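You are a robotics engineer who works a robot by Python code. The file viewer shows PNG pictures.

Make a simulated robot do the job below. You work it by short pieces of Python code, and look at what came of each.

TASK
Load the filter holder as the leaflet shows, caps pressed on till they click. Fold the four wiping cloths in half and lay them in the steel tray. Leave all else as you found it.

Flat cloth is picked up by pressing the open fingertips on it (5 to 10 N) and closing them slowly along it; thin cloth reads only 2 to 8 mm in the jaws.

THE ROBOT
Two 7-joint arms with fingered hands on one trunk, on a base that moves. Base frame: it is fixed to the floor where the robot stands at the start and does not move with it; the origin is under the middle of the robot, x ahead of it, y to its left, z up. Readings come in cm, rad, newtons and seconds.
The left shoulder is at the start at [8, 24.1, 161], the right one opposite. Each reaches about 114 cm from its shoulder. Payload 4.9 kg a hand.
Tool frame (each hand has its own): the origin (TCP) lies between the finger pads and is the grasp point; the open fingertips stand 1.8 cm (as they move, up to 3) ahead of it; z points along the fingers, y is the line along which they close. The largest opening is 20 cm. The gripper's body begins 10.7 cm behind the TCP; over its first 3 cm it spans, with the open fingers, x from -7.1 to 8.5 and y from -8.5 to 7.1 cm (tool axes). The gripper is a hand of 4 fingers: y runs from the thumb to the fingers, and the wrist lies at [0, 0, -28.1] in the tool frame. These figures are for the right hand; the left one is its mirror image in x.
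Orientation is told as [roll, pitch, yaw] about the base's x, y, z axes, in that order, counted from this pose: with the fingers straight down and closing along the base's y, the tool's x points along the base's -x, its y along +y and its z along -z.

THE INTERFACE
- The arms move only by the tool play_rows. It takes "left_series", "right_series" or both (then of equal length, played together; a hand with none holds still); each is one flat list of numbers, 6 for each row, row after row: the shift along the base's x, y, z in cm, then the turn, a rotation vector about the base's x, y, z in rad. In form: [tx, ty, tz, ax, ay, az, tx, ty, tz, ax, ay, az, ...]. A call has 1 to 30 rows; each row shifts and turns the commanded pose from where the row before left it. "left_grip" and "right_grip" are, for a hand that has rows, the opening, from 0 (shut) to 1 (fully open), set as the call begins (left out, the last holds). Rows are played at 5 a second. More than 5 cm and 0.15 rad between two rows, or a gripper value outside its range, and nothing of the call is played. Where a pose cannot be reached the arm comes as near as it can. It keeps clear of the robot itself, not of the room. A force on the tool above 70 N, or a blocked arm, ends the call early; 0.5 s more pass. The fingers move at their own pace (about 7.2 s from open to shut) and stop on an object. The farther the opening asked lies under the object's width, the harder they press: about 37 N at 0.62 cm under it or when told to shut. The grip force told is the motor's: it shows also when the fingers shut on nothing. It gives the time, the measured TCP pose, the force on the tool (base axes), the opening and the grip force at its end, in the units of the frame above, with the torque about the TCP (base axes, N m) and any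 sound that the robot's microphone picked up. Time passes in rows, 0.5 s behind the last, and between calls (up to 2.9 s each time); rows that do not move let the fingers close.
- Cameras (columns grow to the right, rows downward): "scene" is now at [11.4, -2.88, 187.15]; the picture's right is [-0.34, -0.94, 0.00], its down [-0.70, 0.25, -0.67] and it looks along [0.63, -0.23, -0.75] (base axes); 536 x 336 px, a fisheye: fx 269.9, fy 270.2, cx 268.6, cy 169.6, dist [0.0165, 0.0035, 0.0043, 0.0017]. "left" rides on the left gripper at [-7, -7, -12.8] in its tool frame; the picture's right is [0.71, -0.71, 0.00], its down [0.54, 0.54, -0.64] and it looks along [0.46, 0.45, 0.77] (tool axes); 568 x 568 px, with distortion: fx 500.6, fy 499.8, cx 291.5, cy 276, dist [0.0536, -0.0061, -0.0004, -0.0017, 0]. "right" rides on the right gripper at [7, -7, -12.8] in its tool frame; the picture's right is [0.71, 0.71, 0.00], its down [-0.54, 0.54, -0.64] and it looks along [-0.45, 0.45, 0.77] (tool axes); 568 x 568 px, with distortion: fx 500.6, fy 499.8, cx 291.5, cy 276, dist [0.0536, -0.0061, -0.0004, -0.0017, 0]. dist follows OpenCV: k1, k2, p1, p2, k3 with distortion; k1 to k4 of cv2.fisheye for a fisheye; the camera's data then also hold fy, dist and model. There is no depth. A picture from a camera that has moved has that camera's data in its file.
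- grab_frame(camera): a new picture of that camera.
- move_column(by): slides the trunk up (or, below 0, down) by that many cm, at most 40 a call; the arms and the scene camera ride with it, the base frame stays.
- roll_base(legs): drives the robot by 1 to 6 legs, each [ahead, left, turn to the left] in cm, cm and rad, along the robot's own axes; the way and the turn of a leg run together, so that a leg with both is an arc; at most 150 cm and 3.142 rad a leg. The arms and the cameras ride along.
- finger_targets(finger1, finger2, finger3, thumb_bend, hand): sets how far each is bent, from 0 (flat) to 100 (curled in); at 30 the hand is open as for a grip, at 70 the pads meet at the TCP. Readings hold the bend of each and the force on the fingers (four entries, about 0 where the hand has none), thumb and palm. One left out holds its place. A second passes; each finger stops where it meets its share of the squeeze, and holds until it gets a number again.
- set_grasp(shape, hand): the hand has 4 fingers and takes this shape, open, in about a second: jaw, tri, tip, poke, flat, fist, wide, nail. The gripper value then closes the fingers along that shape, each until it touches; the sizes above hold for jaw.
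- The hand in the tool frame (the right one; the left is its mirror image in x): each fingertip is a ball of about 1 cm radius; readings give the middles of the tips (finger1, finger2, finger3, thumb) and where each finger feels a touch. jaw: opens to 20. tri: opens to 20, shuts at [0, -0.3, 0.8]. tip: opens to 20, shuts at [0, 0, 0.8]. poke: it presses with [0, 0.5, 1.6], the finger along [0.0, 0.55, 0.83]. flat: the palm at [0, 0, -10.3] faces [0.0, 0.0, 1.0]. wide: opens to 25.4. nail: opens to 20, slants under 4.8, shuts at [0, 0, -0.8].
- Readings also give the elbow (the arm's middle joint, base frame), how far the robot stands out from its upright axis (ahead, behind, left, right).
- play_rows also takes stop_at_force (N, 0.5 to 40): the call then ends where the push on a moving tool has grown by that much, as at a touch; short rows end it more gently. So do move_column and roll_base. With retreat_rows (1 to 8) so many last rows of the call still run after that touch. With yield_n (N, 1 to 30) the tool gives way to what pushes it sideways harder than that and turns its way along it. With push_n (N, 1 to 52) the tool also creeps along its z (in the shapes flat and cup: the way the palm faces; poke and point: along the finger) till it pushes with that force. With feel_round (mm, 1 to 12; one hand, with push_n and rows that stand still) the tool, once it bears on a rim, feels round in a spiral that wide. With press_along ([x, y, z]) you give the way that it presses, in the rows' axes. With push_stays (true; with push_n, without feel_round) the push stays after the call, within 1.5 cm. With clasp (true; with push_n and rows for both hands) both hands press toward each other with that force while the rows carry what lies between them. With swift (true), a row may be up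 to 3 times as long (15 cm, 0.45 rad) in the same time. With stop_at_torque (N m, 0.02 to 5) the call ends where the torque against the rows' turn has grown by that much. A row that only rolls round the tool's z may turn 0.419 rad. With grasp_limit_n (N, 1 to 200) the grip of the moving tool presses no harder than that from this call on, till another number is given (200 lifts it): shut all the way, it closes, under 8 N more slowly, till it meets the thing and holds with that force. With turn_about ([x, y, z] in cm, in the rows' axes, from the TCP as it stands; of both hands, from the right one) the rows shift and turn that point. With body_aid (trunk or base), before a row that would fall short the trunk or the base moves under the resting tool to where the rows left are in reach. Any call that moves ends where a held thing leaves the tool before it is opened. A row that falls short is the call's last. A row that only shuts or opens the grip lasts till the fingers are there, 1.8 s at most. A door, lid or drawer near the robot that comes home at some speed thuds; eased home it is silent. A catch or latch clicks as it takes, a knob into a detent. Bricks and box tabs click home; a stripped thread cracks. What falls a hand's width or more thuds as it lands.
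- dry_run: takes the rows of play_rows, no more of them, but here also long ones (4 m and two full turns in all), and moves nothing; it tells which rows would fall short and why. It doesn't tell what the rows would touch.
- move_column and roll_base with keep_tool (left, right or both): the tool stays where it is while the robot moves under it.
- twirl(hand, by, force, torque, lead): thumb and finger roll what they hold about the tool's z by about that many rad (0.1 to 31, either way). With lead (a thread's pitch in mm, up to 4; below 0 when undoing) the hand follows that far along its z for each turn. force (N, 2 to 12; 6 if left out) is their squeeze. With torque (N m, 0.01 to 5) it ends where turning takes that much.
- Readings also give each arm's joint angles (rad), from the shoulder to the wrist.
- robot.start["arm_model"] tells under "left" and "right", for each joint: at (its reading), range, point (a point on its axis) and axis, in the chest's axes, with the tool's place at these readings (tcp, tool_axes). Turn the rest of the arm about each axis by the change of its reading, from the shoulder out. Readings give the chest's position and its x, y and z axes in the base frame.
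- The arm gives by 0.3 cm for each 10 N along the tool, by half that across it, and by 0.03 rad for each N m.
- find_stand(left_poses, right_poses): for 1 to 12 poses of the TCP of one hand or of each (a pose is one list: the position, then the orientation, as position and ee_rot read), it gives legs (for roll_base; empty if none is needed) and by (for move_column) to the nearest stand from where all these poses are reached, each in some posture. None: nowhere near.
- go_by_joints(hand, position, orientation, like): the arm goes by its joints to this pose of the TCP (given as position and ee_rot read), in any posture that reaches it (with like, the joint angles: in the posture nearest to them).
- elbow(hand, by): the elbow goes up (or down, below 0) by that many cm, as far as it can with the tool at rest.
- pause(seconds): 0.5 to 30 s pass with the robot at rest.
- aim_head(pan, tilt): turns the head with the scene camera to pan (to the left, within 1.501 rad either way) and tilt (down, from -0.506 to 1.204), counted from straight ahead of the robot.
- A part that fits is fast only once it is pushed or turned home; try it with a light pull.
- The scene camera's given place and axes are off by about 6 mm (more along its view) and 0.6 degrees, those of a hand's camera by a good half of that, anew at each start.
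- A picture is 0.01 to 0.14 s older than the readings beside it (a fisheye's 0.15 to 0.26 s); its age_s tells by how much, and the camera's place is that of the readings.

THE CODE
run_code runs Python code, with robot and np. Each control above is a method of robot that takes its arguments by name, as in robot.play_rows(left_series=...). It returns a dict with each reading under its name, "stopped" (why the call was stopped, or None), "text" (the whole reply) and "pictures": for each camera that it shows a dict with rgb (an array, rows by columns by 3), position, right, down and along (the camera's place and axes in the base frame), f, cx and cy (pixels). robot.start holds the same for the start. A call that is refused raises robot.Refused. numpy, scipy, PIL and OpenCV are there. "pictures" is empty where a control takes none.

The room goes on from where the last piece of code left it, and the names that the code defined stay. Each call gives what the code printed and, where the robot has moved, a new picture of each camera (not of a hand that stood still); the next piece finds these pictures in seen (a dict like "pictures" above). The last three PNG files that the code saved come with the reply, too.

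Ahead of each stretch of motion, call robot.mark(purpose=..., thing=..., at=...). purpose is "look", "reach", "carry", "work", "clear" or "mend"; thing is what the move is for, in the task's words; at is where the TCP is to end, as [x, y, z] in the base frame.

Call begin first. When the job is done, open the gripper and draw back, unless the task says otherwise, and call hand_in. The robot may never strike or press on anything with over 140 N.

Request:
begin()

```text
The code runs in /workdir/runs/start0.
clock: 0.0
left_position: [49.69, 2.27, 97.66]
left_ee_rot: [0.0, 0.0, 0.0]
left_wrist_force: [0.0, 0.0, 0.0]
left_ft_torque: [0.0, 0.0, 0.0]
left_opening: 19.98
left_grip_force: 0.0
left_shape: jaw
left_bend: [30.0, 30.0, 30.0, 30.0]
left_finger forces: [0.1, 0.0, 0.1, 0.0, 0.1, 0.0]
left_fingertips: [[-10.99, 0.06, 0.8], [-0.07, 11.01, 0.76], [11.06, 0.02, 0.83], [0.01, -11.02, 0.85]]
left_joint angles: [0.789, 0.508, -1.686, 1.85, 0.511, -1.758, 2.59]
left_elbow: [25.9, 36.3, 121.7]
right_position: [42.79, -52.53, 102.04]
right_ee_rot: [0.0, 0.0, 0.0]
right_wrist_force: [0.0, 0.0, 0.0]
right_ft_torque: [0.0, 0.0, 0.0]
right_opening: 19.98
right_grip_force: 0.0
right_shape: jaw
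right_bend: [30.0, 30.0, 30.0, 30.0]
right_finger forces: [0.0, 0.0, 0.0, 0.0, 0.0, 0.1]
right_fingertips: [[10.96, -0.02, 0.83], [0.0, 10.82, 0.81], [-10.89, 0.0, 0.77], [-0.01, -11.01, 0.76]]
right_joint angles: [-0.639, 0.506, 1.7, 1.981, -0.524, -1.866, -2.817]
right_elbow: [27.5, -14.7, 121.7]
trunk travel left (down, up): [-62.8, 21.2]
robot x, y, heading: [-0.25, 0.01, -0.001]
stands out: [62.0, 30.0, 44.0, 65.0]
chest position: [0.54, -0.07, 161.03]
chest axes: [[1.0, 0.0, -0.0033], [0.0, 1.0, 0.0005], [0.0033, -0.0005, 1.0]]
head pan, tilt: [-0.346, 0.838]
at 0 s; pictures: scene, right, left
```

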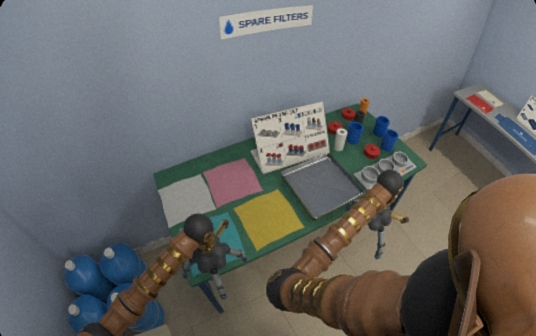

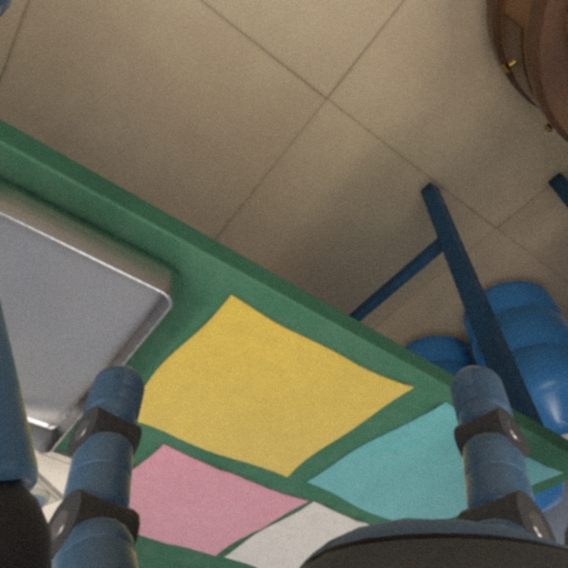

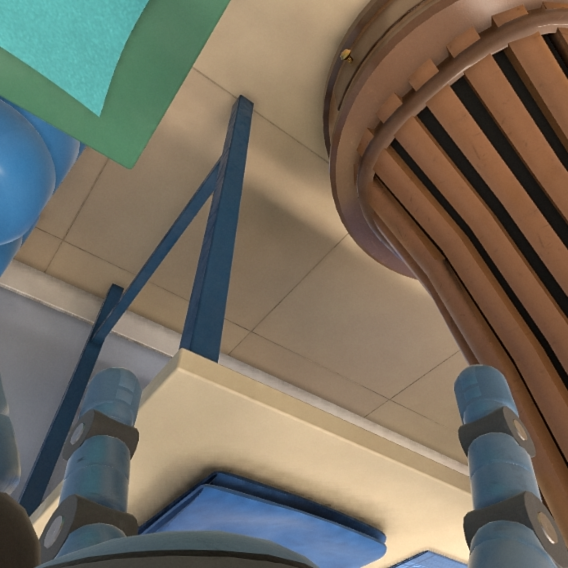

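```python
import cv2, os
from PIL import Image
print(os.getcwd())
S=robot.start
print(S.keys())
for k,v in S['pictures'].items():
    print(k,{a:(b if a!='rgb' else b.shape) for a,b in v.items()})
print(S['arm_model'])
im=S['pictures']['scene']['rgb']
Image.fromarray(im[80:260,230:440]).resize((1260,1080),Image.BICUBIC).save('a.png')
Image.fromarray(im).resize((536*3,336*3),Image.BICUBIC).save('b.png')
print([m for m in dir(robot) if not m.startswith('_')])
```

```text
/workdir/runs/start0
dict_keys(['stopped', 'text', 'clock', 'left_position', 'left_ee_rot', 'left_wrist_force', 'left_ft_torque', 'left_opening', 'left_grip_force', 'left_shape', 'left_bend', 'left_finger forces', 'left_fingertips', 'left_joint angles', 'left_elbow', 'right_position', 'right_ee_rot', 'right_wrist_force', 'right_ft_torque', 'right_opening', 'right_grip_force', 'right_shape', 'right_bend', 'right_finger forces', 'right_fingertips', 'right_joint angles', 'right_elbow', 'trunk travel left (down, up)', 'robot x, y, heading', 'stands out', 'chest position', 'chest axes', 'head pan, tilt', 'pictures', 'arm_model'])
scene {'position': array([ 11.4 ,  -2.88, 187.15]), 'right': array([-3.384e-01, -9.410e-01,  7.000e-04]), 'down': array([-0.702 ,  0.2519, -0.6661]), 'along': array([ 0.6267, -0.2259, -0.7458]), 'f': 269.9, 'cx': 268.6, 'cy': 169.6, 'fy': 270.2, 'dist': array([0.0165, 0.0035, 0.0043, 0.0017]), 'model': 'fisheye', 'age_s': 0.166, 'rgb': (336, 536, 3)}
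right {'position': array([ 35.89, -59.47, 114.89]), 'right': array([-0.706 ,  0.7082, -0.0009]), 'down': array([0.5414, 0.5406, 0.6439]), 'along': array([ 0.4566,  0.4541, -0.7651]), 'f': 500.6, 'cx': 291.5, 'cy': 276.0, 'fy': 499.8, 'dist': array([ 0.0536, -0.0061, -0.0004, -0.0017,  0.    ]), 'model': 'radial', 'age_s': 0.047, 'rgb': (568, 568, 3)}
left {'position': array([ 56.68,  -4.67, 110.55]), 'right': array([-0.7077, -0.7065, -0.0019]), 'down': array([-0.5424,  0.5415,  0.6424]), 'along': array([-0.4528,  0.4557, -0.7664]), 'f': 500.6, 'cx': 291.5, 'cy': 276.0, 'fy': 499.8, 'dist': array([ 0.0536, -0.0061, -0.0004, -0.0017,  0.    ]), 'model': 'radial', 'age_s': 0.02, 'rgb': (568, 568, 3)}
{'left': {'at': [0.78941, 0.50754, -1.68634, 1.85022, 0.51121, -1.7579, 2.58972], 'range': [[-1.8675, 1.8675], [-1.15192, 2.16421], [-2.56563, 2.56563], [0.03491, 2.56563], [-2.86234, 2.86234], [-2.00713, 2.00713], [-3.00197, 3.00197]], 'point': [[7.43, 24.17, 11.06], [7.46, 24.17, 0.03], [12.09, 28.79, -11.68], [25.53, 36.39, -39.23], [34.42, 25.83, -40.27], [48.87, 2.36, -34.95], [48.91, 2.36, -41.95]], 'axis': [[-0.0033, 0.0005, 1.0], [0.7099, -0.7043, 0.0027], [-0.3452, -0.3447, 0.8729], [-0.6916, -0.5353, -0.4849], [-0.5146, 0.8363, -0.1893], [-0.8512, -0.5249, -0.0052], [-0.0062, 0.0002, 1.0]], 'slides': [False, False, False, False, False, False, False], 'tcp': [49.04, 2.35, -63.02], 'tool_axes': [[-1.0, -0.0007, -0.0062], [-0.0007, 1.0, -0.0002], [0.0062, -0.0002, -1.0]]}, 'right': {'at': [-0.63966, 0.50615, 1.6996, 1.98095, -0.52412, -1.86558, -2.81609], 'range': [[-1.8675, 1.8675], [-1.15192, 2.16421], [-2.56563, 2.56563], [0.03491, 2.56563], [-2.86234, 2.86234], [-2.00713, 2.00713], [-3.00197, 3.00197]], 'point': [[7.43, -24.01, 11.08], [7.46, -24.02, 0.05], [12.72, -20.14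, -11.67], [27.06, -14.67, -39.26], [33.4, -26.97, -38.8], [41.94, -52.41, -30.57], [41.98, -52.42, -37.57]], 'axis': [[0.0033, -0.0005, -1.0], [0.5969, -0.8023, 0.0024], [0.3919, 0.289, -0.8735], [-0.7709, -0.415, -0.4832], [0.3042, -0.9064, 0.2931], [-0.9475, -0.3197, -0.0054], [0.006, -0.0008, -1.0]], 'slides': [False, False, False, False, False, False, False], 'tcp': [42.1, -52.43, -58.64], 'tool_axes': [[-1.0, 0.0, -0.006], [0.0, 1.0, -0.0008], [0.006, -0.0008, -1.0]]}}
['Refused', 'start']
at 0 s; pictures: a.png, b.png
```

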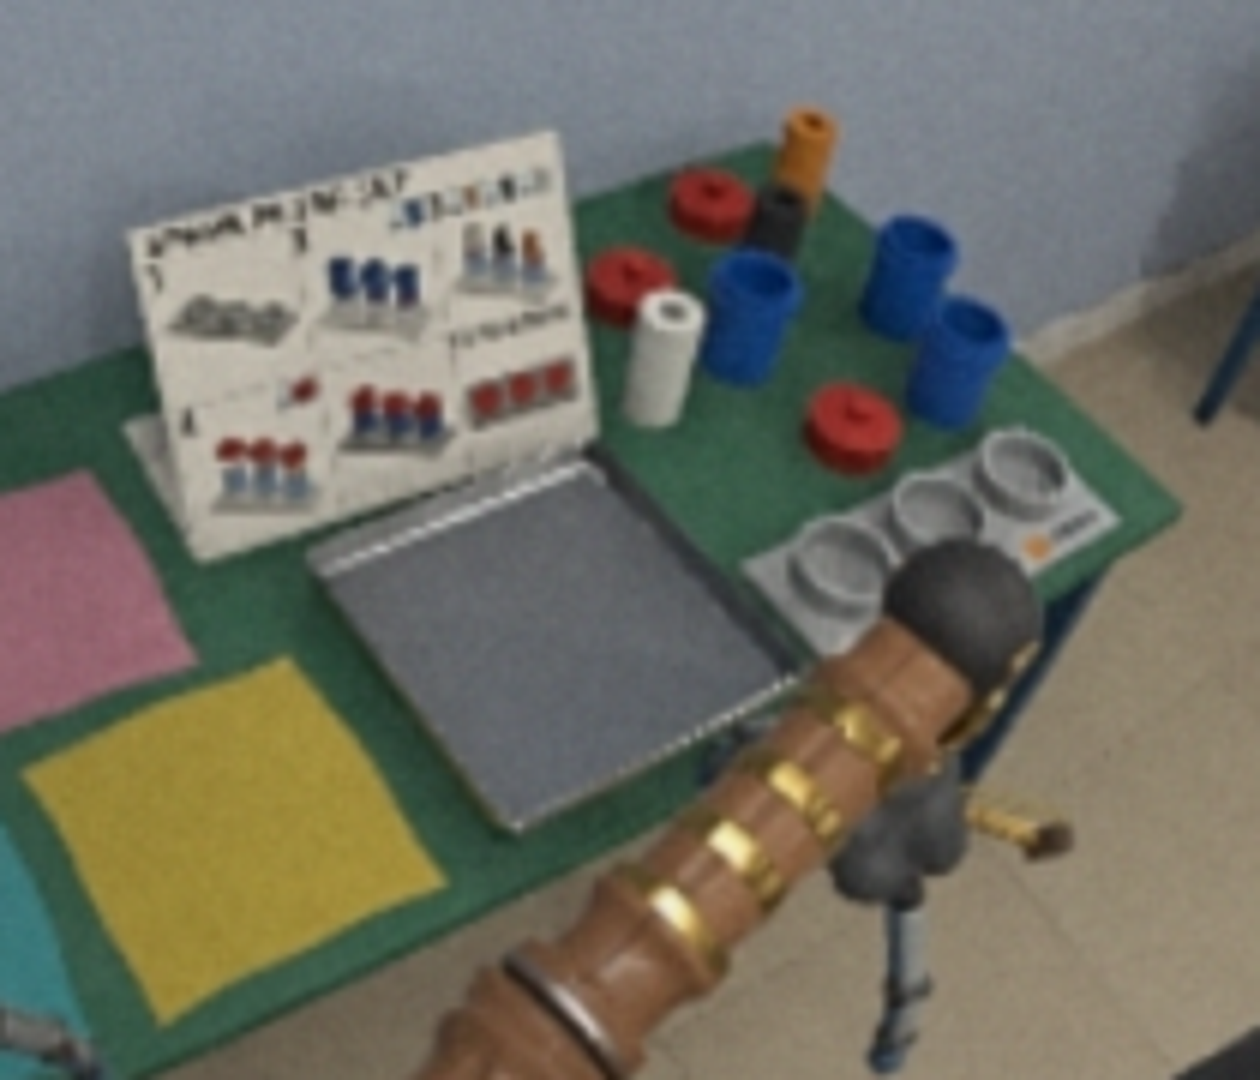

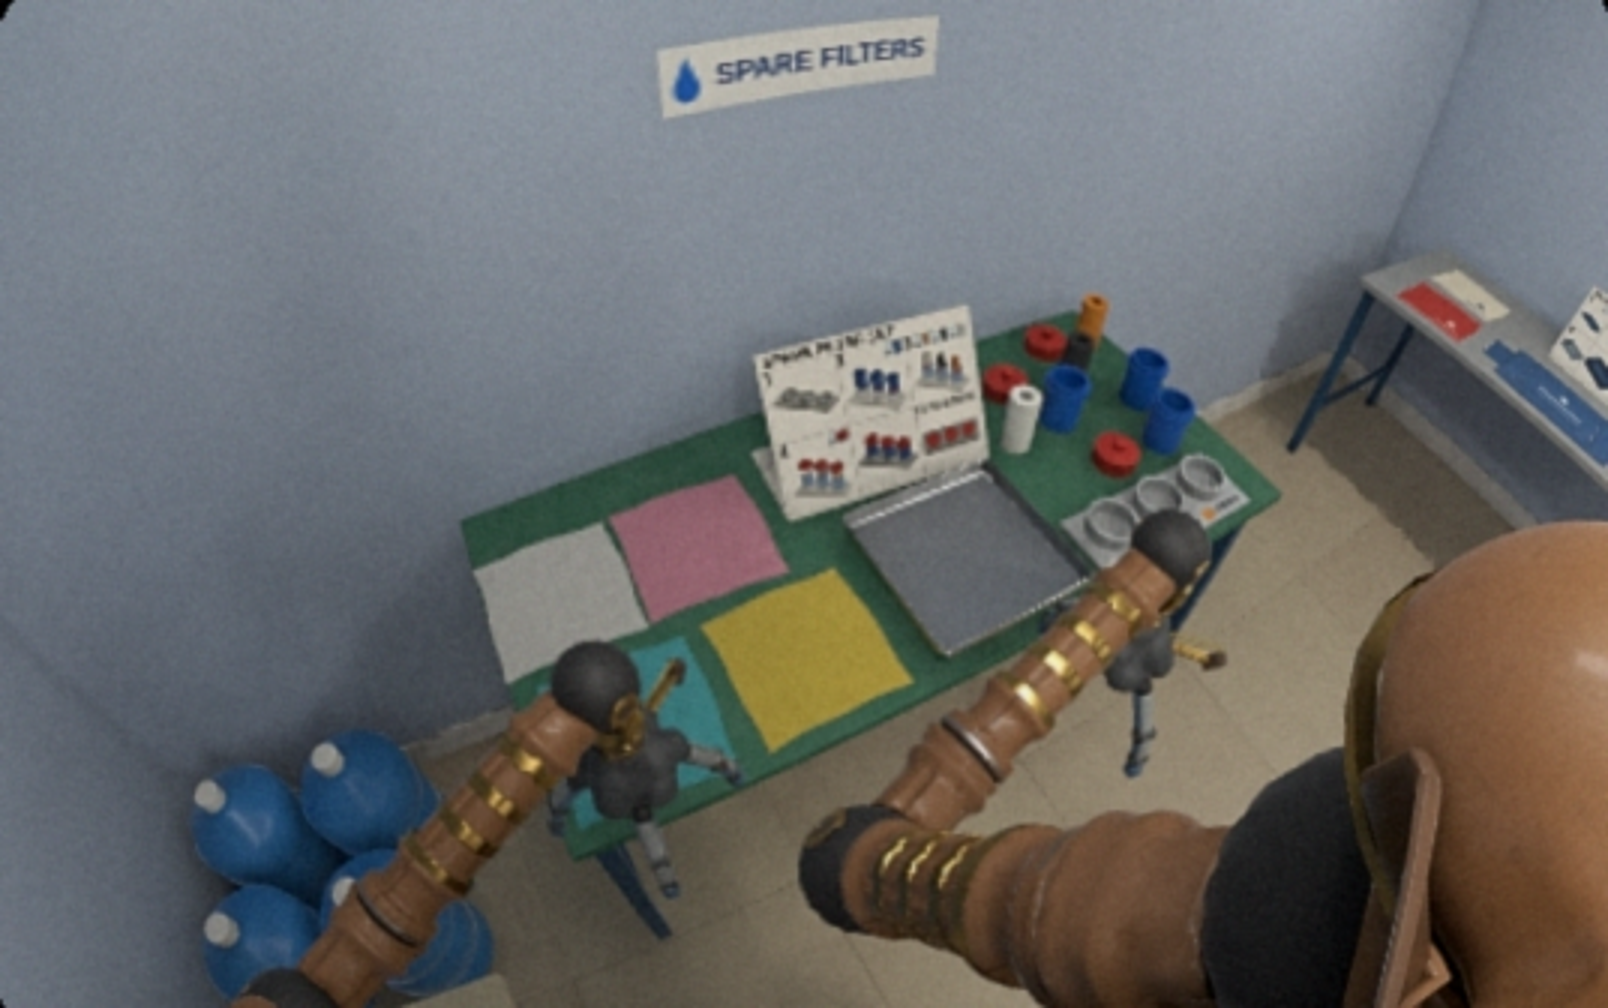

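```python
from scipy.spatial.transform import Rotation as Rot
from scipy.optimize import least_squares
np.set_printoptions(precision=2,suppress=True,linewidth=160)
def KD(c):
    return np.array([[c['f'],0,c['cx']],[0,c.get('fy',c['f']),c['cy']],[0,0,1.]]), np.array(c['dist'],float)
def Rc(c): return np.array([c['right'],c['down'],c['along']],float)
def ray(c,uv):
    K,D=KD(c); p=np.array(uv,float).reshape(-1,1,2)
    n=(cv2.fisheye.undistortPoints(p,K,D) if c['model']=='fisheye' else cv2.undistortPoints(p,K,D)).reshape(-1,2)
    d=np.c_[n,np.ones(len(n))]@Rc(c); d/=np.linalg.norm(d,axis=1)[:,None]
    return d if np.ndim(uv)>1 else d[0]
def proj(c,P):
    K,D=KD(c); Q=(np.array(P,float).reshape(-1,3)-c['position'])@Rc(c).T
    if c['model']=='fisheye':
        r=np.hypot(Q[:,0],Q[:,1]); th=np.arctan2(r,Q[:,2]); td=th*(1+D[0]*th**2+D[1]*th**4+D[2]*th**6+D[3]*th**8)
        s=td/np.maximum(r,1e-9); uv=np.c_[K[0,0]*Q[:,0]*s+K[0,2],K[1,1]*Q[:,1]*s+K[1,2]]
    else:
        x=Q[:,0]/Q[:,2]; y=Q[:,1]/Q[:,2]; r2=x*x+y*y; k=1+D[0]*r2+D[1]*r2**2+D[4]*r2**3
        xd=x*k+2*D[2]*x*y+D[3]*(r2+2*x*x); yd=y*k+D[2]*(r2+2*y*y)+2*D[3]*x*y
        uv=np.c_[K[0,0]*xd+K[0,2],K[1,1]*yd+K[1,2]]
    return uv if np.ndim(P)>1 else uv[0]
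def onz(c,uv,z):
    d=ray(c,uv); o=np.array(c['position'])
    if d.ndim==1: return o+d*(z-o[2])/d[2]
    return o+d*((z-o[2])/d[:,2])[:,None]
def tri(obs):
    A=np.zeros((3,3));b=np.zeros(3)
    for c,uv in obs:
        d=ray(c,uv);M=np.eye(3)-np.outer(d,d);A+=M;b+=M@np.array(c['position'])
    P=np.linalg.solve(A,b)
    return P,[float(np.round(np.linalg.norm(proj(c,P)-uv),1)) for c,uv in obs]
def crop(c,x0,y0,x1,y1,s,name,grid=0):
    im=c['rgb'] if isinstance(c,dict) else c
    I=cv2.resize(np.ascontiguousarray(im[y0:y1,x0:x1]).astype(np.uint8),None,fx=s,fy=s,interpolation=cv2.INTER_CUBIC)
    if grid:
        for x in range((x0//grid+1)*grid,x1,grid):
            X=int((x-x0+.5)*s); cv2.line(I,(X,0),(X,8),(255,255,0),1); cv2.putText(I,str(x),(X-12,20),0,0.4,(255,255,0),1)
        for y in range((y0//grid+1)*grid,y1,grid):
            Y=int((y-y0+.5)*s); cv2.line(I,(0,Y),(8,Y),(255,255,0),1); cv2.putText(I,str(y),(10,Y+4),0,0.4,(255,255,0),1)
    Image.fromarray(I).save(name)
def avg(cam,n=6):
    fr=[robot.grab_frame(camera=cam)['pictures'][cam] for i in range(n)]
    c=dict(fr[-1]); c['rgb']=np.mean([f['rgb'].astype(float) for f in fr],0).round().astype(np.uint8); return c
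sc0=S['pictures']['scene']; r0=S['pictures']['right']; l0=S['pictures']['left']
f=lambda x,y:(np.array([x,y])+.5)/3-.5-0.17
for a,b in [((912,682),(232,294)),((770,752),(413,386)),((702,625),(289,477)),((788,572),(165,444)),((652,622),(307,501)),((684,637),(308,482))]:
    print(tri([(sc0,f(*a)),(r0,b)]))
print(tri([(sc0,f(574,860)),(l0,(131,168))]))
r=robot.grab_frame(camera='scene'); print(r['text'])
```

```text
(array([ 64.69, -39.5 ,  76.85]), [0.1, 0.8])
(array([ 60.42, -14.82,  77.49]), [0.5, 2.2])
(array([ 85.  , -11.32,  78.25]), [0.5, 1.8])
(array([ 91.51, -28.25,  77.3 ]), [0.1, 0.4])
(array([88.65, -3.71, 77.76]), [0.3, 1.2])
(array([84.14, -8.05, 77.95]), [0.1, 0.3])
(array([52.77, 16.49, 77.24]), [0.9, 5.5])
taken
at 0 s; pictures: none, as the robot has not moved
```

```python
def ortho(c,z,x0,x1,y0,y1,s,name=None,grid=10):
    # picture: up = +x, left = +y
    xs=np.arange(x1,x0,-1/s); ys=np.arange(y1,y0,-1/s)
    X,Y=np.meshgrid(xs,ys,indexing='ij')
    P=np.c_[X.ravel(),Y.ravel(),np.full(X.size,z)]
    uv=proj(c,P).reshape(X.shape+(2,)).astype(np.float32)
    back=(((P-c['position'])@np.array(c['along']))<=0).reshape(X.shape); uv[back]=-10
    I=cv2.remap(c['rgb'],uv[...,0],uv[...,1],cv2.INTER_CUBIC)
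    J=I.copy()
    if grid:
        for x in np.arange(np.ceil(x0/grid)*grid,x1,grid):
            r=int(round((x1-x)*s)); cv2.line(J,(0,r),(J.shape[1],r),(255,255,255),1); 
        for y in np.arange(np.ceil(y0/grid)*grid,y1,grid):
            q=int(round((y1-y)*s)); cv2.line(J,(q,0),(q,J.shape[0]),(255,255,255),1); 
        J=(0.25*J+0.75*I).astype(np.uint8)
        for x in np.arange(np.ceil(x0/grid)*grid,x1,grid):
            r=int(round((x1-x)*s)); cv2.putText(J,'%g'%x,(2,r-2),0,0.45,(255,255,0),1)
        for y in np.arange(np.ceil(y0/grid)*grid,y1,grid):
            q=int(round((y1-y)*s)); cv2.putText(J,'%g'%y,(q+2,12),0,0.45,(255,255,0),1)
    if name: Image.fromarray(J).save(name)
    return I
sc0=avg('scene',10)
ortho(sc0,77.4,40,140,-135,35,9,'a.png')
crop(sc0,245,95,340,180,12,'b.png')
crop(sc0,320,90,430,200,10,'c.png',10)
```

```text
at 0 s; pictures: a.png, b.png, c.png
```

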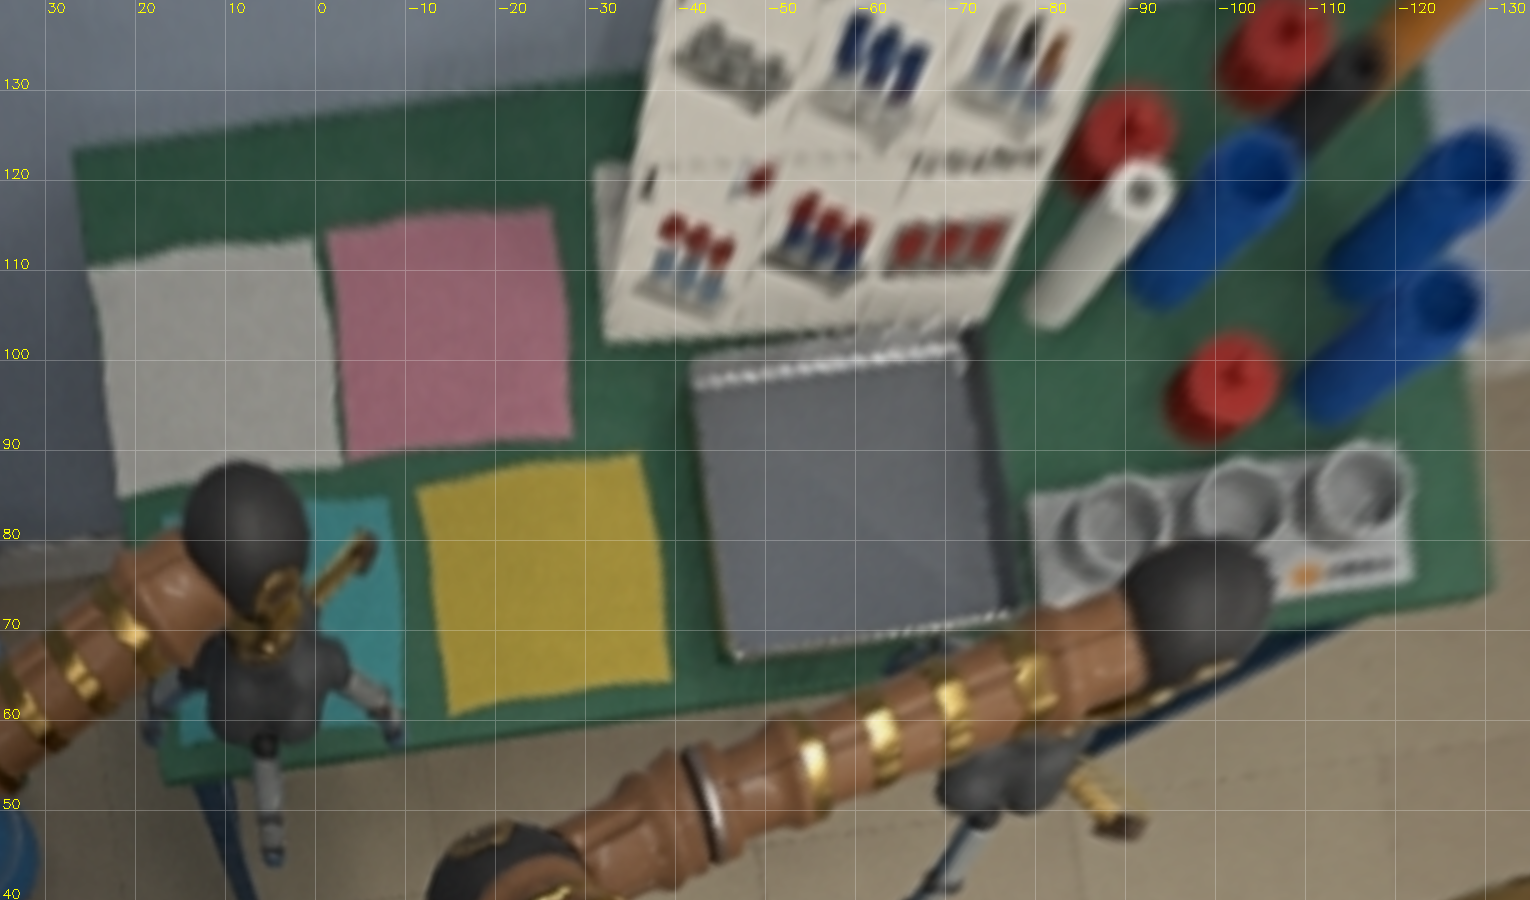

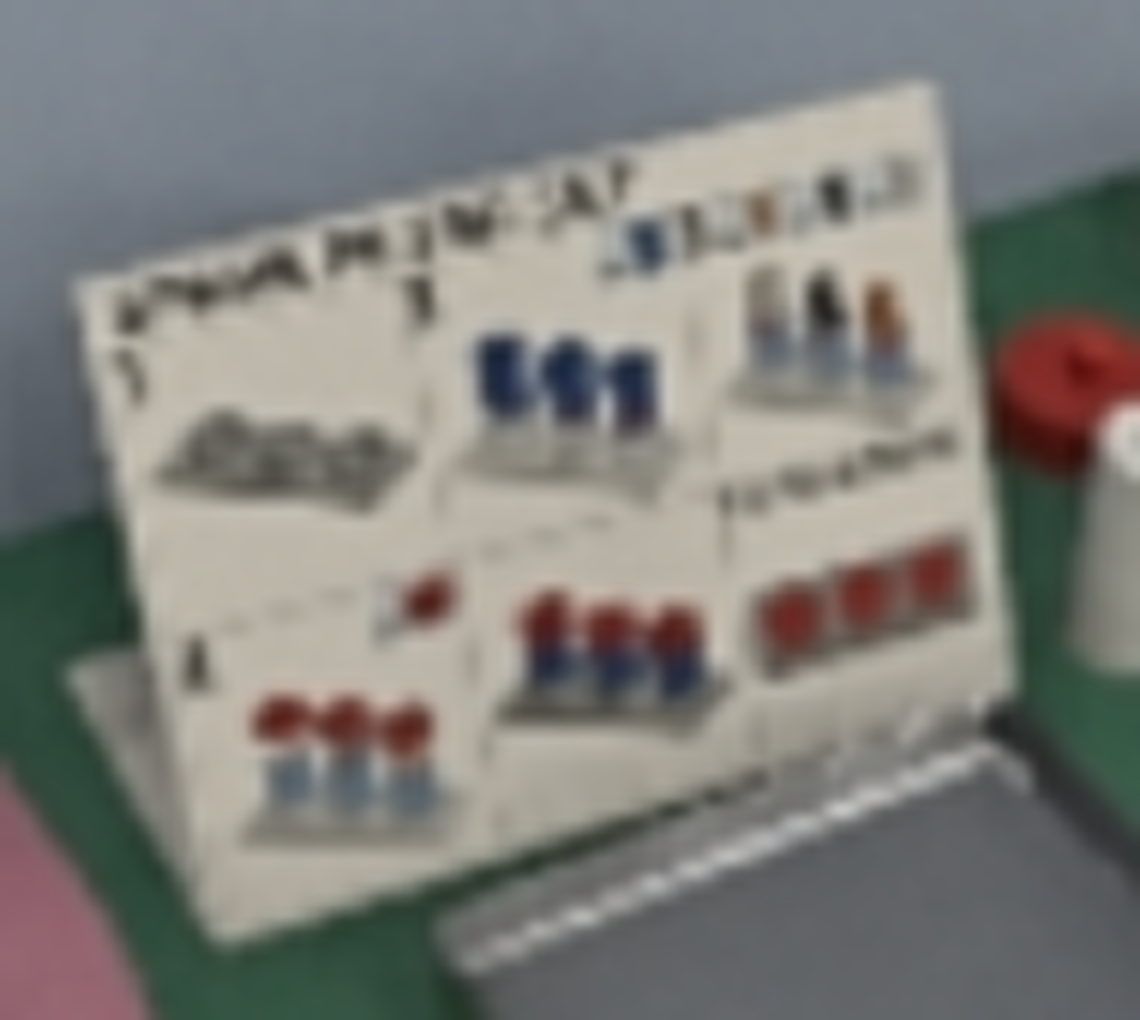

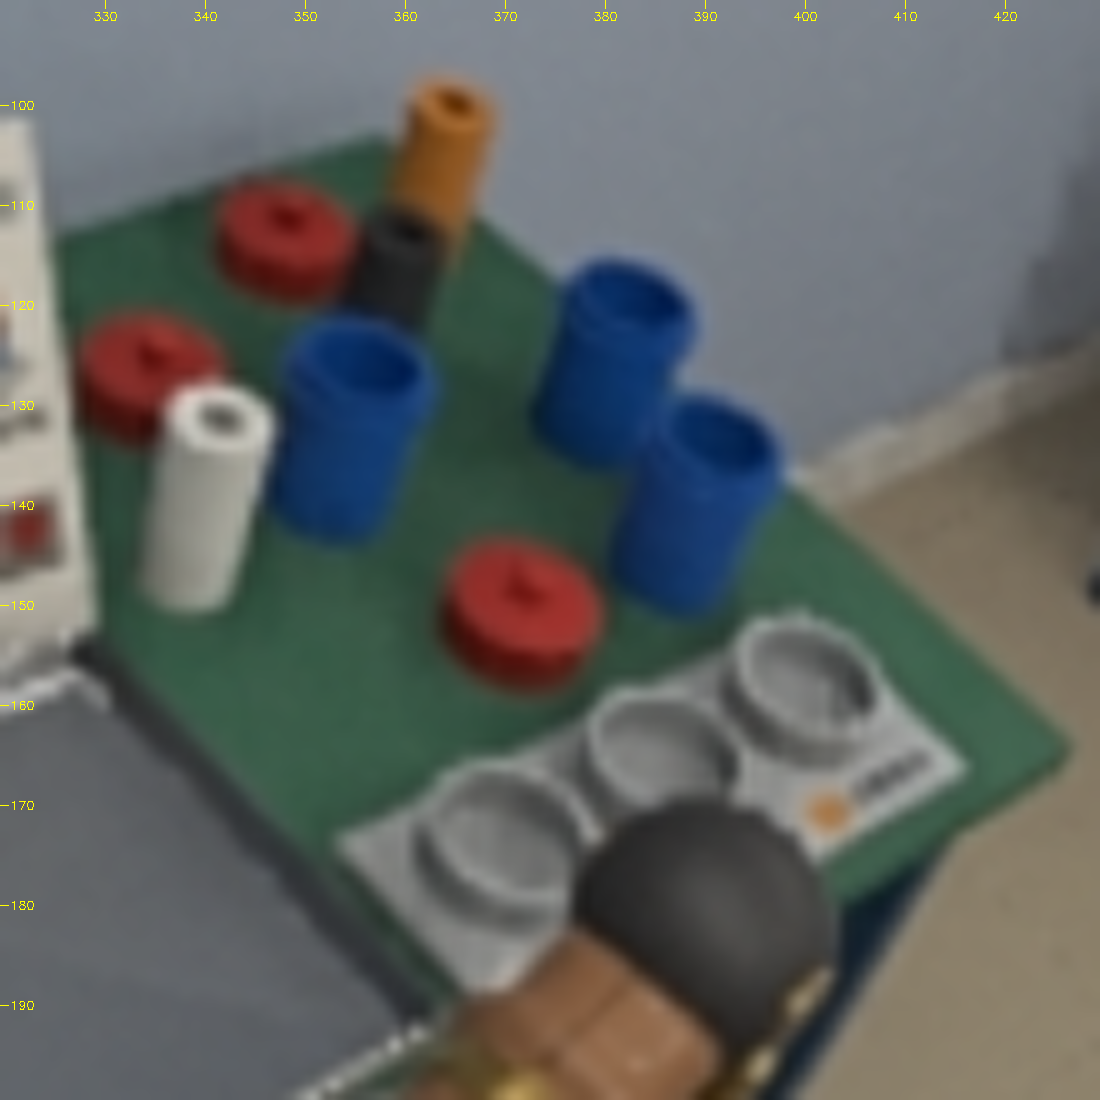

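```python
print('wall',onz(sc0,np.array([f(1215,420),f(1330,370),f(420,762),f(510,730)]),0))
print('legs',onz(sc0,np.array([f(1293,450),f(1372,403),f(665,937)]),0))
print('leg r',onz(r0,[431,186],0),'leg l',onz(l0,[246,97],0))
print('skirt',onz(l0,np.array([[325,130],[345,225],[410,277],[355,25]]),3),onz(r0,np.array([[488,10],[510,85],[560,140]]),3))
ZT=77.4
g=lambda x,y:np.array([320+x/10-.5,90+y/10-.5])
def stand_item(c,top,bot_front,r):
    b=onz(c,bot_front,ZT); d=b[:2]-c['position'][:2]; d/=np.linalg.norm(d); ctr=b[:2]+d*r
    dd=ray(c,top); t=np.linalg.norm(ctr-c['position'][:2])/np.linalg.norm(dd[:2]); T=c['position']+t*dd
    return ctr,T
for n,t,b,r in [('white',(220,418),(180,612),2.8),('A',(360,365),(325,547),3.7),('B',(630,302),(590,468),3.7),('C',(717,440),(665,615),3.7),('cap1',(523,592),(512,692),4.6)]:
    print(n,stand_item(sc0,g(*t),g(*b),r))
for n,t in [('black',(407,232)),('orange',(453,102)),('white',(220,418))]: print(n,onz(sc0,g(*t),ZT+13))
print(onz(sc0,np.array([g(1075,745),g(378,135),f(574,860),f(463,522)]),ZT))
for yaw in (0,-0.6):
  P=[[134,-117,90,0,0,yaw],[80,-87,90,0,0,yaw],[83,-113,90,0,0,yaw],[80,-87,112,0,0,yaw],[134,-117,110,0,0,yaw],[122,-87,80,0,0,yaw]]
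  print(robot.find_stand(right_poses=P))
```

```text
wall [[ 159.57 -221.07    0.  ]
 [ 168.78 -305.18    0.  ]
 [ 119.44   66.83    0.  ]
 [ 122.16   40.43    0.  ]]
legs [[ 135.2  -243.65    0.  ]
 [ 144.72 -309.75    0.  ]
 [  58.01   14.39    0.  ]]
leg r [57.25 12.77  0.  ] leg l [34.85 31.66  0.  ]
skirt [[ 18.05  23.66   3.  ]
 [ -4.47  37.34   3.  ]
 [-30.58  36.05   3.  ]
 [ 29.62   5.12   3.  ]] [[ 25.96 -14.24   3.  ]
 [ 30.25   2.21   3.  ]
 [ 28.59  22.08   3.  ]]
white (array([106.1 , -81.66]), array([106.37, -81.33,  90.2 ]))
A (array([108.69, -94.26]), array([109.35, -93.56,  88.85]))
B (array([ 109.21, -116.62]), array([ 110.05, -115.9 ,   88.35]))
C (array([  95.78, -113.07]), array([  96.62, -112.42,   88.68]))
cap1 (array([ 94.28, -99.66]), array([ 95.42, -98.67,  81.1 ]))
black [ 118.46 -102.95   90.4 ]
orange [ 130.52 -115.31   90.4 ]
white [106.17 -81.17  90.4 ]
[[  74.52 -131.12   77.4 ]
 [ 144.17 -121.52   77.4 ]
 [  53.     16.76   77.4 ]
 [ 122.94   26.53   77.4 ]]
{'stopped': None, 'text': 'legs: [[60.0, -97.5, 0.0], [0.0, 0.0, 0.262]]\nby: -10.0', 'legs': [[60.0, -97.5, 0.0], [0.0, 0.0, 0.262]], 'by': -10.0, 'pictures': {}}
{'stopped': None, 'text': 'legs: [[60.0, -97.5, 0.0], [0.0, 0.0, 0.262]]\nby: -10.0', 'legs': [[60.0, -97.5, 0.0], [0.0, 0.0, 0.262]], 'by': -10.0, 'pictures': {}}
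at 0 s; pictures: scene
```

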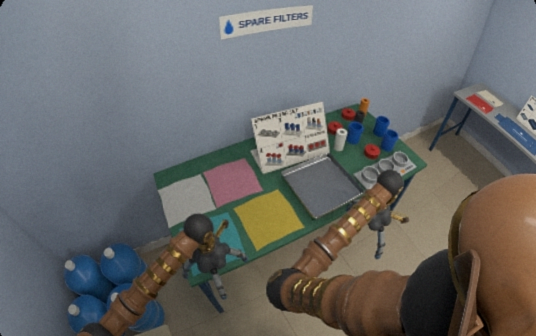

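```python
crop(l0,300,0,568,568,2,'a.png',20)
for uv in [(330,170),(345,225),(375,225),(400,255),(420,280),(450,325),(475,365),(520,440),(545,490),(566,535)]:
    d=ray(l0,uv);o=l0['position'];t=-(o[:2]@d[:2])/(d[:2]@d[:2]);P=o+t*d;print(uv,P,np.hypot(*P[:2]))
AM=S['arm_model']
def fk(hand,q,full=False):
    m=AM[hand]; R=np.eye(3); t=np.zeros(3); pts=[]
    for i in range(7):
        a=np.array(m['axis'][i]);a=a/np.linalg.norm(a);p=np.array(m['point'][i])
        pts.append(R@p+t)
        Ri=Rot.from_rotvec(a*(q[i]-m['at'][i])).as_matrix()
        t=R@(p-Ri@p)+t; R=R@Ri
    P=R@np.array(m['tcp'])+t; T=R@np.array(m['tool_axes']).T
    return (P,T,np.array(pts)) if full else (P,T)
R0=np.diag([-1.,1,-1])
def Rtool(rpy): return Rot.from_euler('xyz',rpy).as_matrix()@R0
print(fk('right',S['right_joint angles'],True))
print(np.array(AM['right']['range']))
```

```text
(330, 170) [17.52 23.96 20.49] 29.682977649782256
(345, 225) [16.   23.28 38.99] 28.246871887453246
(375, 225) [11.15 20.31 37.04] 23.1714841345683
(400, 255) [ 8.8  18.32 45.39] 20.328878514675587
(420, 280) [ 7.38 16.88 51.73] 18.423978621786805
(450, 325) [ 5.96 15.21 61.55] 16.340306912335517
(475, 365) [ 5.15 14.12 68.8 ] 15.035028087603965
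(520, 440) [ 4.18 12.66 79.55] 13.328650117016089
(545, 490) [ 3.94 12.27 85.15] 12.892553186016604
(566, 535) [ 3.84 12.1  89.41] 12.68923589804777
(array([ 42.06, -52.45, -58.65]), array([[-1.  ,  0.  ,  0.01],
       [ 0.  ,  1.  , -0.  ],
       [-0.01, -0.  , -1.  ]]), array([[  7.43, -24.01,  11.08],
       [  7.46, -24.02,   0.05],
       [ 12.72, -20.14, -11.67],
       [ 27.06, -14.69, -39.26],
       [ 33.39, -26.99, -38.81],
       [ 41.9 , -52.44, -30.58],
       [ 41.94, -52.45, -37.58]]))
[[-1.87  1.87]
 [-1.15  2.16]
 [-2.57  2.57]
 [ 0.03  2.57]
 [-2.86  2.86]
 [-2.01  2.01]
 [-3.    3.  ]]
at 0 s; pictures: a.png
```

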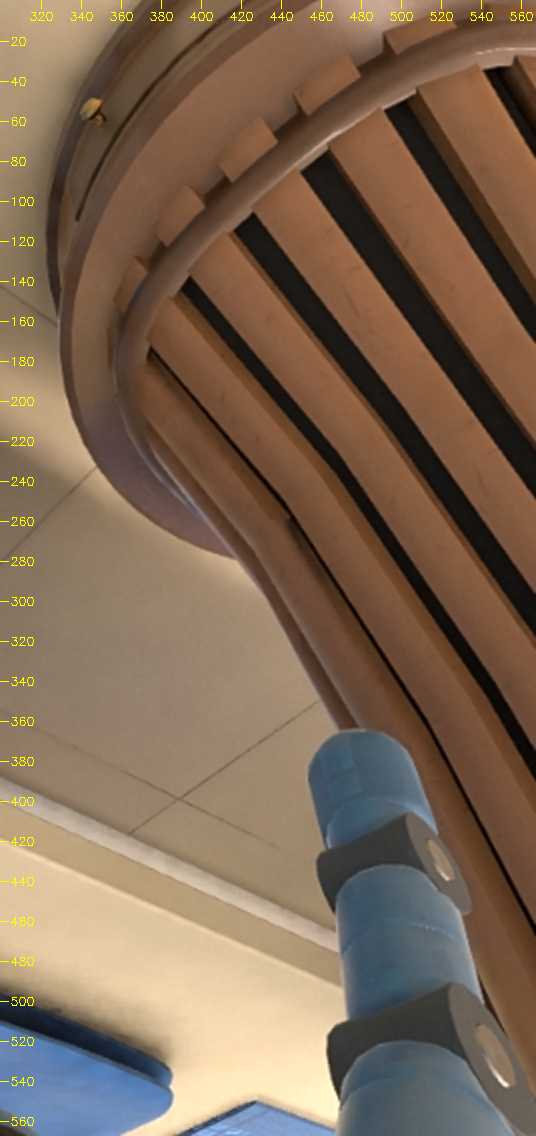

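```python
TH=0.14; O=np.array([53.,16.8])
U=np.array([np.cos(TH),np.sin(TH)]);V=np.array([-np.sin(TH),np.cos(TH)])
def uv2xy(u,v): return O+u*U+v*V
def xy2uv(p): d=np.array(p[:2])-O; return np.array([d@U,d@V])
def ik(hand,P,T,q0,chest,Rch,w=0.02):
    Pc=Rch.T@(np.array(P)-chest); Tc=Rch.T@T
    rg=np.array(AM[hand]['range'])
    def res(q):
        p,t=fk(hand,q); return np.r_[p-Pc,30*Rot.from_matrix(t@Tc.T).as_rotvec(),w*(q-q0)]
    s=least_squares(res,np.clip(q0,rg[:,0]+.03,rg[:,1]-.03),bounds=(rg[:,0]+.02,rg[:,1]-.02))
    return s.x,np.linalg.norm(s.fun[:6]),Rch@fk(hand,s.x,True)[2][3]+chest
items=dict(white=(106.3,-81.4,89),A=(109.2,-93.8,86),B=(109.8,-116.1,86),C=(96.4,-112.6,86),cap1=(95.2,-99,79.5),black=(118.5,-103,89),orange=(130.5,-115.3,89),orangeUp=(130.5,-115.3,104),cap2=(121,-86,79.5),cap3=(131,-103,79.5),s1=(80,-87,88),s1up=(80,-87,108),s3=(83.5,-113,88),s3up=(83.5,-113,108))
for k,p in items.items(): print(k,xy2uv(p))
for (u,v,h,dz) in [(-27,-108,0.14,-25),(-27,-105,0.35,-22),(-27,-105,0.35,-15)]:
    b=uv2xy(u,v); Rch=Rot.from_euler('z',h).as_matrix(); ch=np.r_[b+Rch[:2,0]*.8,161+dz]
    print('stand',b,h,dz)
    for k,p in items.items():
        q,e,el=ik('right',p,Rtool([0,0,-0.645]),np.array([0.,0.5,1.2,1.5,-.3,-1.5,-1.8]),ch,Rch)
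        print('  ',k,q,round(e,2),el)
```

```text
white [  39.08 -104.68]
A [  40.22 -117.36]
B [  37.7  -139.53]
C [  24.92 -134.19]
cap1 [  25.63 -120.56]
black [  48.14 -127.77]
orange [  58.31 -141.62]
orangeUp [  58.31 -141.62]
cap2 [  52.99 -111.28]
cap3 [  60.52 -129.51]
s1 [  12.25 -106.55]
s1up [  12.25 -106.55]
s3 [  12.09 -132.79]
s3up [  12.09 -132.79]
stand [ 41.33 -93.91] 0.14 -25
   white [-1.08  0.74  0.99  1.57 -0.65 -1.96 -0.83] 0.0 [ 67.25 -87.86 104.63]
   A [-0.95  0.65  1.03  1.65 -0.6  -1.95 -1.01] 0.0 [ 69.57 -92.7  101.85]
   B [-0.67  0.61  1.13  1.77 -0.6  -1.99 -1.42] 0.0 [ 74.31 -99.44 100.49]
   C [-1.85 -0.64  1.52  2.13  0.71 -1.99 -0.11] 0.11 [  67.52 -139.15  100.11]
   cap1 [-1.46  0.79  1.77  1.99 -0.78 -1.73 -1.33] 0.0 [ 56.21 -85.31 103.96]
   black [-0.64  0.79  0.95  1.46 -0.66 -1.91 -1.18] 0.0 [ 79.14 -95.47 106.34]
   orange [-0.24  1.    0.87  0.97 -0.71 -1.72 -1.24] 0.0 [  90.39 -105.1   114.19]
   orangeUp [-0.24  1.13  0.8   1.1  -0.77 -1.95 -1.3 ] 0.0 [  92.65 -103.68  119.67]
   cap2 [-0.68  0.88  0.93  0.97 -0.67 -1.6  -0.83] 0.0 [ 80.07 -92.44 109.66]
   cap3 [-0.28  1.01  0.87  0.64 -0.71 -1.47 -0.98] 0.0 [  90.13 -103.43  114.68]
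   s1 [-1.85 -0.3   1.05  2.33  0.31 -1.99  0.21] 6.3 [  60.8  -125.26   92.71]
   s1up [-1.85 -0.36  1.29  2.55  0.63 -1.99  0.25] 17.92 [  62.54 -128.24   93.78]
   s3 [-1.57 -0.75  1.17  2.46  0.75 -1.99  0.1 ] 0.0 [  60.88 -144.88  102.13]
   s3up [-1.12  1.19  1.41  2.55 -1.53 -1.99 -2.18] 1.82 [ 69.67 -78.11 120.  ]
stand [ 40.92 -90.94] 0.35 -22
   white [-1.    0.64  1.15  1.75 -0.63 -1.97 -0.92] 0.0 [ 66.96 -84.21 104.18]
   A [-0.84  0.56  1.21  1.79 -0.56 -1.95 -1.11] 0.0 [ 69.82 -88.82 102.  ]
   B [-0.46  0.5   1.2   1.84 -0.52 -1.99 -1.49] 0.0 [ 75.63 -96.77 100.66]
   C [-0.98  0.71  1.84  2.19 -0.72 -1.88 -1.77] 0.0 [ 67.69 -84.27 104.35]
   cap1 [-1.09 -0.17  1.03  2.08  0.16 -1.99 -0.45] 0.0 [  59.86 -116.45   94.61]
   black [-0.47  0.7   1.06  1.6  -0.64 -1.92 -1.29] 0.0 [ 80.31 -91.02 106.14]
   orange [-0.04  0.91  0.94  1.14 -0.7  -1.73 -1.38] 0.0 [ 92.19 -99.8  113.47]
   orangeUp [-0.04  1.04  0.86  1.27 -0.79 -1.97 -1.44] 0.0 [ 95.03 -98.45 118.69]
   cap2 [-0.56  0.76  1.04  1.21 -0.64 -1.64 -0.95] 0.0 [ 79.53 -87.33 108.06]
   cap3 [-0.14  0.88  0.96  0.91 -0.68 -1.53 -1.14] 0.0 [ 90.27 -96.77 112.39]
   s1 [-1.85 -0.57  1.08  2.38  0.56 -1.99  0.53] 1.43 [  73.24 -126.77  100.43]
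   s1up [-1.85 -0.74  1.51  2.55  1.13 -1.99  0.59] 11.85 [  77.86 -132.38  105.78]
   s3 [-1.07  0.99  2.17  2.5  -0.77 -1.73 -2.13] 0.0 [ 65.94 -75.59 112.51]
   s3up [-0.57  2.14  1.99  2.55 -1.74 -0.9  -2.33] 4.73 [ 83.14 -82.33 161.99]
stand [ 40.92 -90.94] 0.35 -15
   white [-1.03  0.59  1.23  1.66 -0.57 -1.83 -0.87] 0.0 [ 65.72 -85.88 109.66]
   A [-0.88  0.51  1.28  1.68 -0.51 -1.81 -1.06] 0.0 [ 68.35 -90.28 107.71]
   B [-0.5   0.44  1.25  1.73 -0.43 -1.85 -1.42] 0.0 [ 73.24 -98.18 106.12]
   C [-0.98  0.76  1.98  2.08 -0.7  -1.68 -1.8 ] 0.0 [ 67.74 -82.64 112.68]
   cap1 [-0.41 -0.13  0.42  1.94  0.06 -1.82 -0.57] 0.0 [  56.76 -113.27  101.22]
   black [-0.48  0.64  1.11  1.5  -0.58 -1.79 -1.25] 0.0 [ 78.82 -92.26 111.44]
   orange [-0.01  0.87  0.96  1.01 -0.68 -1.6  -1.34] 0.0 [  91.52 -101.22  119.04]
   orangeUp [-0.05  0.97  0.91  1.23 -0.75 -1.87 -1.41] 0.0 [ 93.54 -98.83 122.92]
   cap2 [-0.51  0.73  1.05  1.04 -0.62 -1.49 -0.91] 0.0 [ 80.17 -89.04 114.31]
   cap3 [-0.05  0.88  0.94  0.68 -0.69 -1.36 -1.07] 0.0 [ 91.36 -99.77 119.38]
   s1 [-1.43 -0.35  0.78  2.25  0.27 -1.99  0.21] 0.0 [  62.47 -122.28  103.02]
   s1up [-1.85 -0.68  1.31  2.55  0.87 -1.99  0.59] 7.64 [  76.3  -130.44  110.69]
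   s3 [-1.04  1.01  2.31  2.37 -0.68 -1.55 -2.14] 0.0 [ 66.49 -75.37 119.99]
   s3up [-0.34  2.14  2.34  2.55 -1.41 -0.67 -2.58] 3.6 [ 88.98 -88.16 168.  ]
at 0 s; pictures: none, as the robot has not moved
```

```python
keys=dict(s1up=(80,-87,106),s2up=(81.5,-100,106),s3up=(83.5,-113,106),s1=(80,-87,87),s3=(83.5,-113,87),orange=(130.5,-115.3,89),orangeUp=(130.5,-115.3,104),cap2=(121,-86,79.5),cap3=(131,-103,79.5))
import itertools,time
t0=time.time();out=[]
for u,v,h,dz in itertools.product([-26,-30],[-85,-95,-105],[0.14,0.4],[-5,-10,-15]):
    b=uv2xy(u,v); Rch=Rot.from_euler('z',h).as_matrix(); ch=np.r_[b+Rch[:2,0]*.8,161+dz]
    es=[]
    for k,p in keys.items():
        q,e,el=ik('right',p,Rtool([0,0,-0.645]),np.array([-0.6,0.7,1.4,1.8,-.7,-1.7,-1.5]),ch,Rch,w=0.05)
        es.append(e)
    out.append((sum(es),u,v,h,dz,np.round(es,1)))
for o in sorted(out,key=lambda o:o[0])[:14]: print(o)
print(time.time()-t0)
```

```text
(np.float64(0.9939767702561342), -26, -105, 0.4, -5, array([0. , 0.3, 0.1, 0. , 0. , 0. , 0. , 0. , 0.6]))
(np.float64(1.3194942902429883), -30, -105, 0.4, -10, array([0. , 0.1, 0. , 0. , 0. , 0. , 0. , 0. , 1.2]))
(np.float64(1.348351116036273), -26, -105, 0.14, -15, array([0. , 0. , 0.7, 0. , 0. , 0. , 0. , 0. , 0.6]))
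(np.float64(1.9961710045349839), -26, -95, 0.4, -5, array([0. , 0.6, 0. , 0. , 0. , 0. , 0. , 0. , 1.4]))
(np.float64(2.109466798094532), -26, -95, 0.14, -15, array([0. , 1. , 0. , 0. , 0. , 0. , 0. , 0. , 1.1]))
(np.float64(2.4049534518106506), -30, -95, 0.4, -10, array([0. , 0.5, 0. , 0. , 0. , 0. , 0. , 0. , 1.9]))
(np.float64(2.440861540474952), -26, -105, 0.14, -10, array([0. , 0. , 0. , 0. , 0. , 0. , 0. , 0. , 2.4]))
(np.float64(2.922758458350092), -26, -95, 0.14, -10, array([0. , 0. , 0. , 0. , 0. , 0. , 0. , 0. , 2.9]))
(np.float64(3.26639919418849), -30, -105, 0.4, -5, array([0. , 0. , 0. , 0. , 0. , 0. , 0. , 0. , 3.3]))
(np.float64(3.2968971095450104), -30, -95, 0.4, -15, array([1. , 2.2, 0. , 0. , 0. , 0. , 0. , 0. , 0.1]))
(np.float64(3.402509518573604), -30, -105, 0.14, -15, array([0. , 0. , 0. , 0. , 0. , 0. , 0. , 0. , 3.4]))
(np.float64(3.471742627950326), -30, -105, 0.4, -15, array([0. , 1.8, 1.7, 0. , 0. , 0. , 0. , 0. , 0. ]))
(np.float64(4.1173356387060815), -26, -85, 0.14, -15, array([0.7, 0. , 0. , 0. , 0. , 1. , 0. , 0. , 2.4]))
(np.float64(4.568406649465333), -30, -85, 0.4, -15, array([2.1, 0.1, 0. , 0. , 0. , 0.6, 0. , 0. , 1.7]))
32.733219146728516
at 0 s; pictures: none, as the robot has not moved
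```

```python
ortho(sc0,0,-40,150,-200,60,4,'a.png',20)
print(uv2xy(-26.5,-104))
```

```text
[ 41.27 -89.88]
at 0 s; pictures: a.png
```

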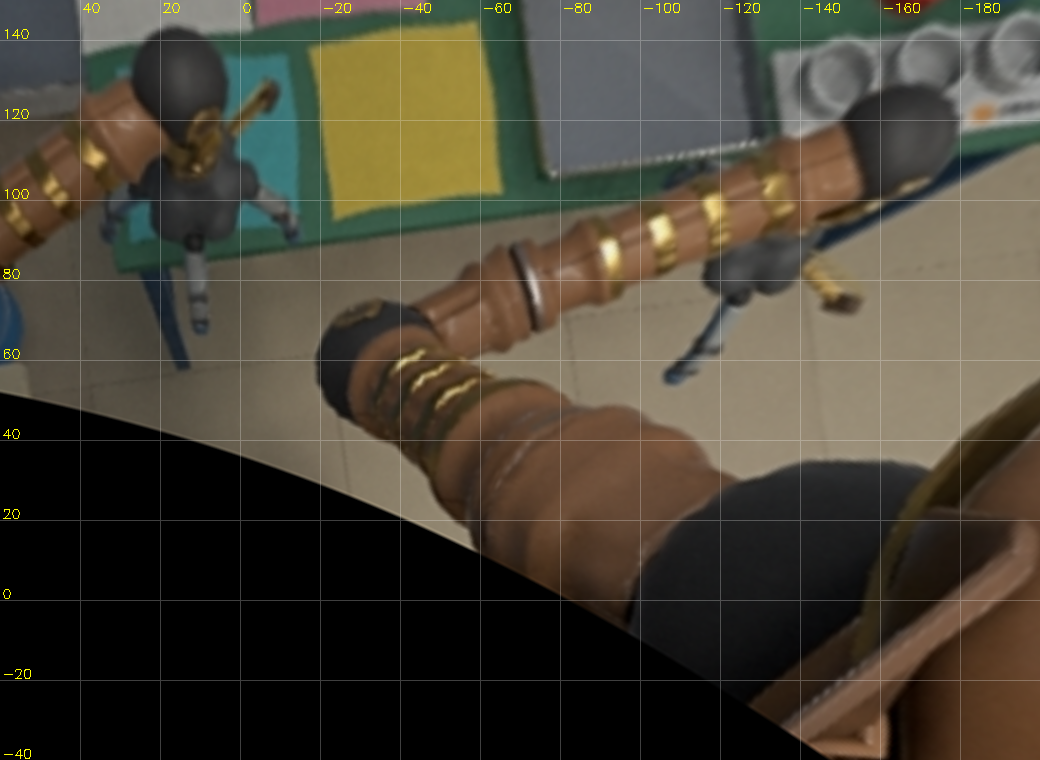

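```python
LAST={}
def upd(r):
    for k,v in r.items():
        if k not in('pictures','text'): LAST[k]=v
    return r
upd(S)
def arc(target,hd):
    x,y,h=LAST['robot x, y, heading']; ph=hd-h
    D=np.array(target)-[x,y]; a=-(h+ph/2); Rm=np.array([[np.cos(a),-np.sin(a)],[np.sin(a),np.cos(a)]])
    w=Rm@D/np.sinc(ph/2/np.pi); return [float(w[0]),float(w[1]),float(ph)]
leg=arc(uv2xy(-26.5,-104),0.3); print(leg)
robot.mark(purpose='reach',thing='filter housings',at=[97,-127,102])
r=upd(robot.roll_base(legs=[leg])); print(r['text'])
```

```text
[27.774740091350143, -95.43194729510994, 0.301]
clock: 5.6
left_position: [88.51, -73.43, 97.69]
left_ee_rot: [0.002, 0.002, 0.291]
left_wrist_force: [-0.2, 0.4, 1.0]
left_ft_torque: [-0.07, 0.02, -0.05]
left_opening: 19.98
left_grip_force: 0.1
left_shape: jaw
left_bend: [30.0, 30.0, 30.0, 30.0]
left_finger forces: [0.1, 0.1, 0.0, 0.0, 0.1, 0.0]
left_fingertips: [[-10.99, 0.06, 0.8], [-0.07, 11.01, 0.76], [11.06, 0.02, 0.83], [0.01, -11.02, 0.85]]
left_joint angles: [0.789, 0.508, -1.686, 1.85, 0.511, -1.759, 2.59]
left_elbow: [56.0, -47.7, 121.7]
right_position: [97.65, -127.89, 102.1]
right_ee_rot: [0.0, 0.002, 0.291]
right_wrist_force: [1.6, -0.5, 0.6]
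right_ft_torque: [0.02, 0.23, 0.11]
right_opening: 19.98
right_grip_force: 0.1
right_shape: jaw
right_bend: [30.0, 30.0, 30.0, 30.0]
right_finger forces: [0.0, 0.0, 0.1, 0.0, 0.0, 0.0]
right_fingertips: [[10.96, -0.02, 0.83], [0.0, 10.82, 0.81], [-10.89, 0.0, 0.77], [-0.01, -11.01, 0.76]]
right_joint angles: [-0.639, 0.506, 1.698, 1.981, -0.525, -1.868, -2.817]
right_elbow: [72.2, -96.2, 121.7]
trunk travel left (down, up): [-62.8, 21.2]
robot x, y, heading: [41.84, -89.58, 0.289]
stands out: [62.0, 30.0, 44.0, 65.0]
chest position: [42.08, -89.76, 161.03]
chest axes: [[0.9578, 0.2874, -0.003], [-0.2874, 0.9578, -0.0001], [0.0028, 0.001, 1.0]]
head pan, tilt: [-0.346, 0.838]
at 6 s; pictures: scene, right, left
```

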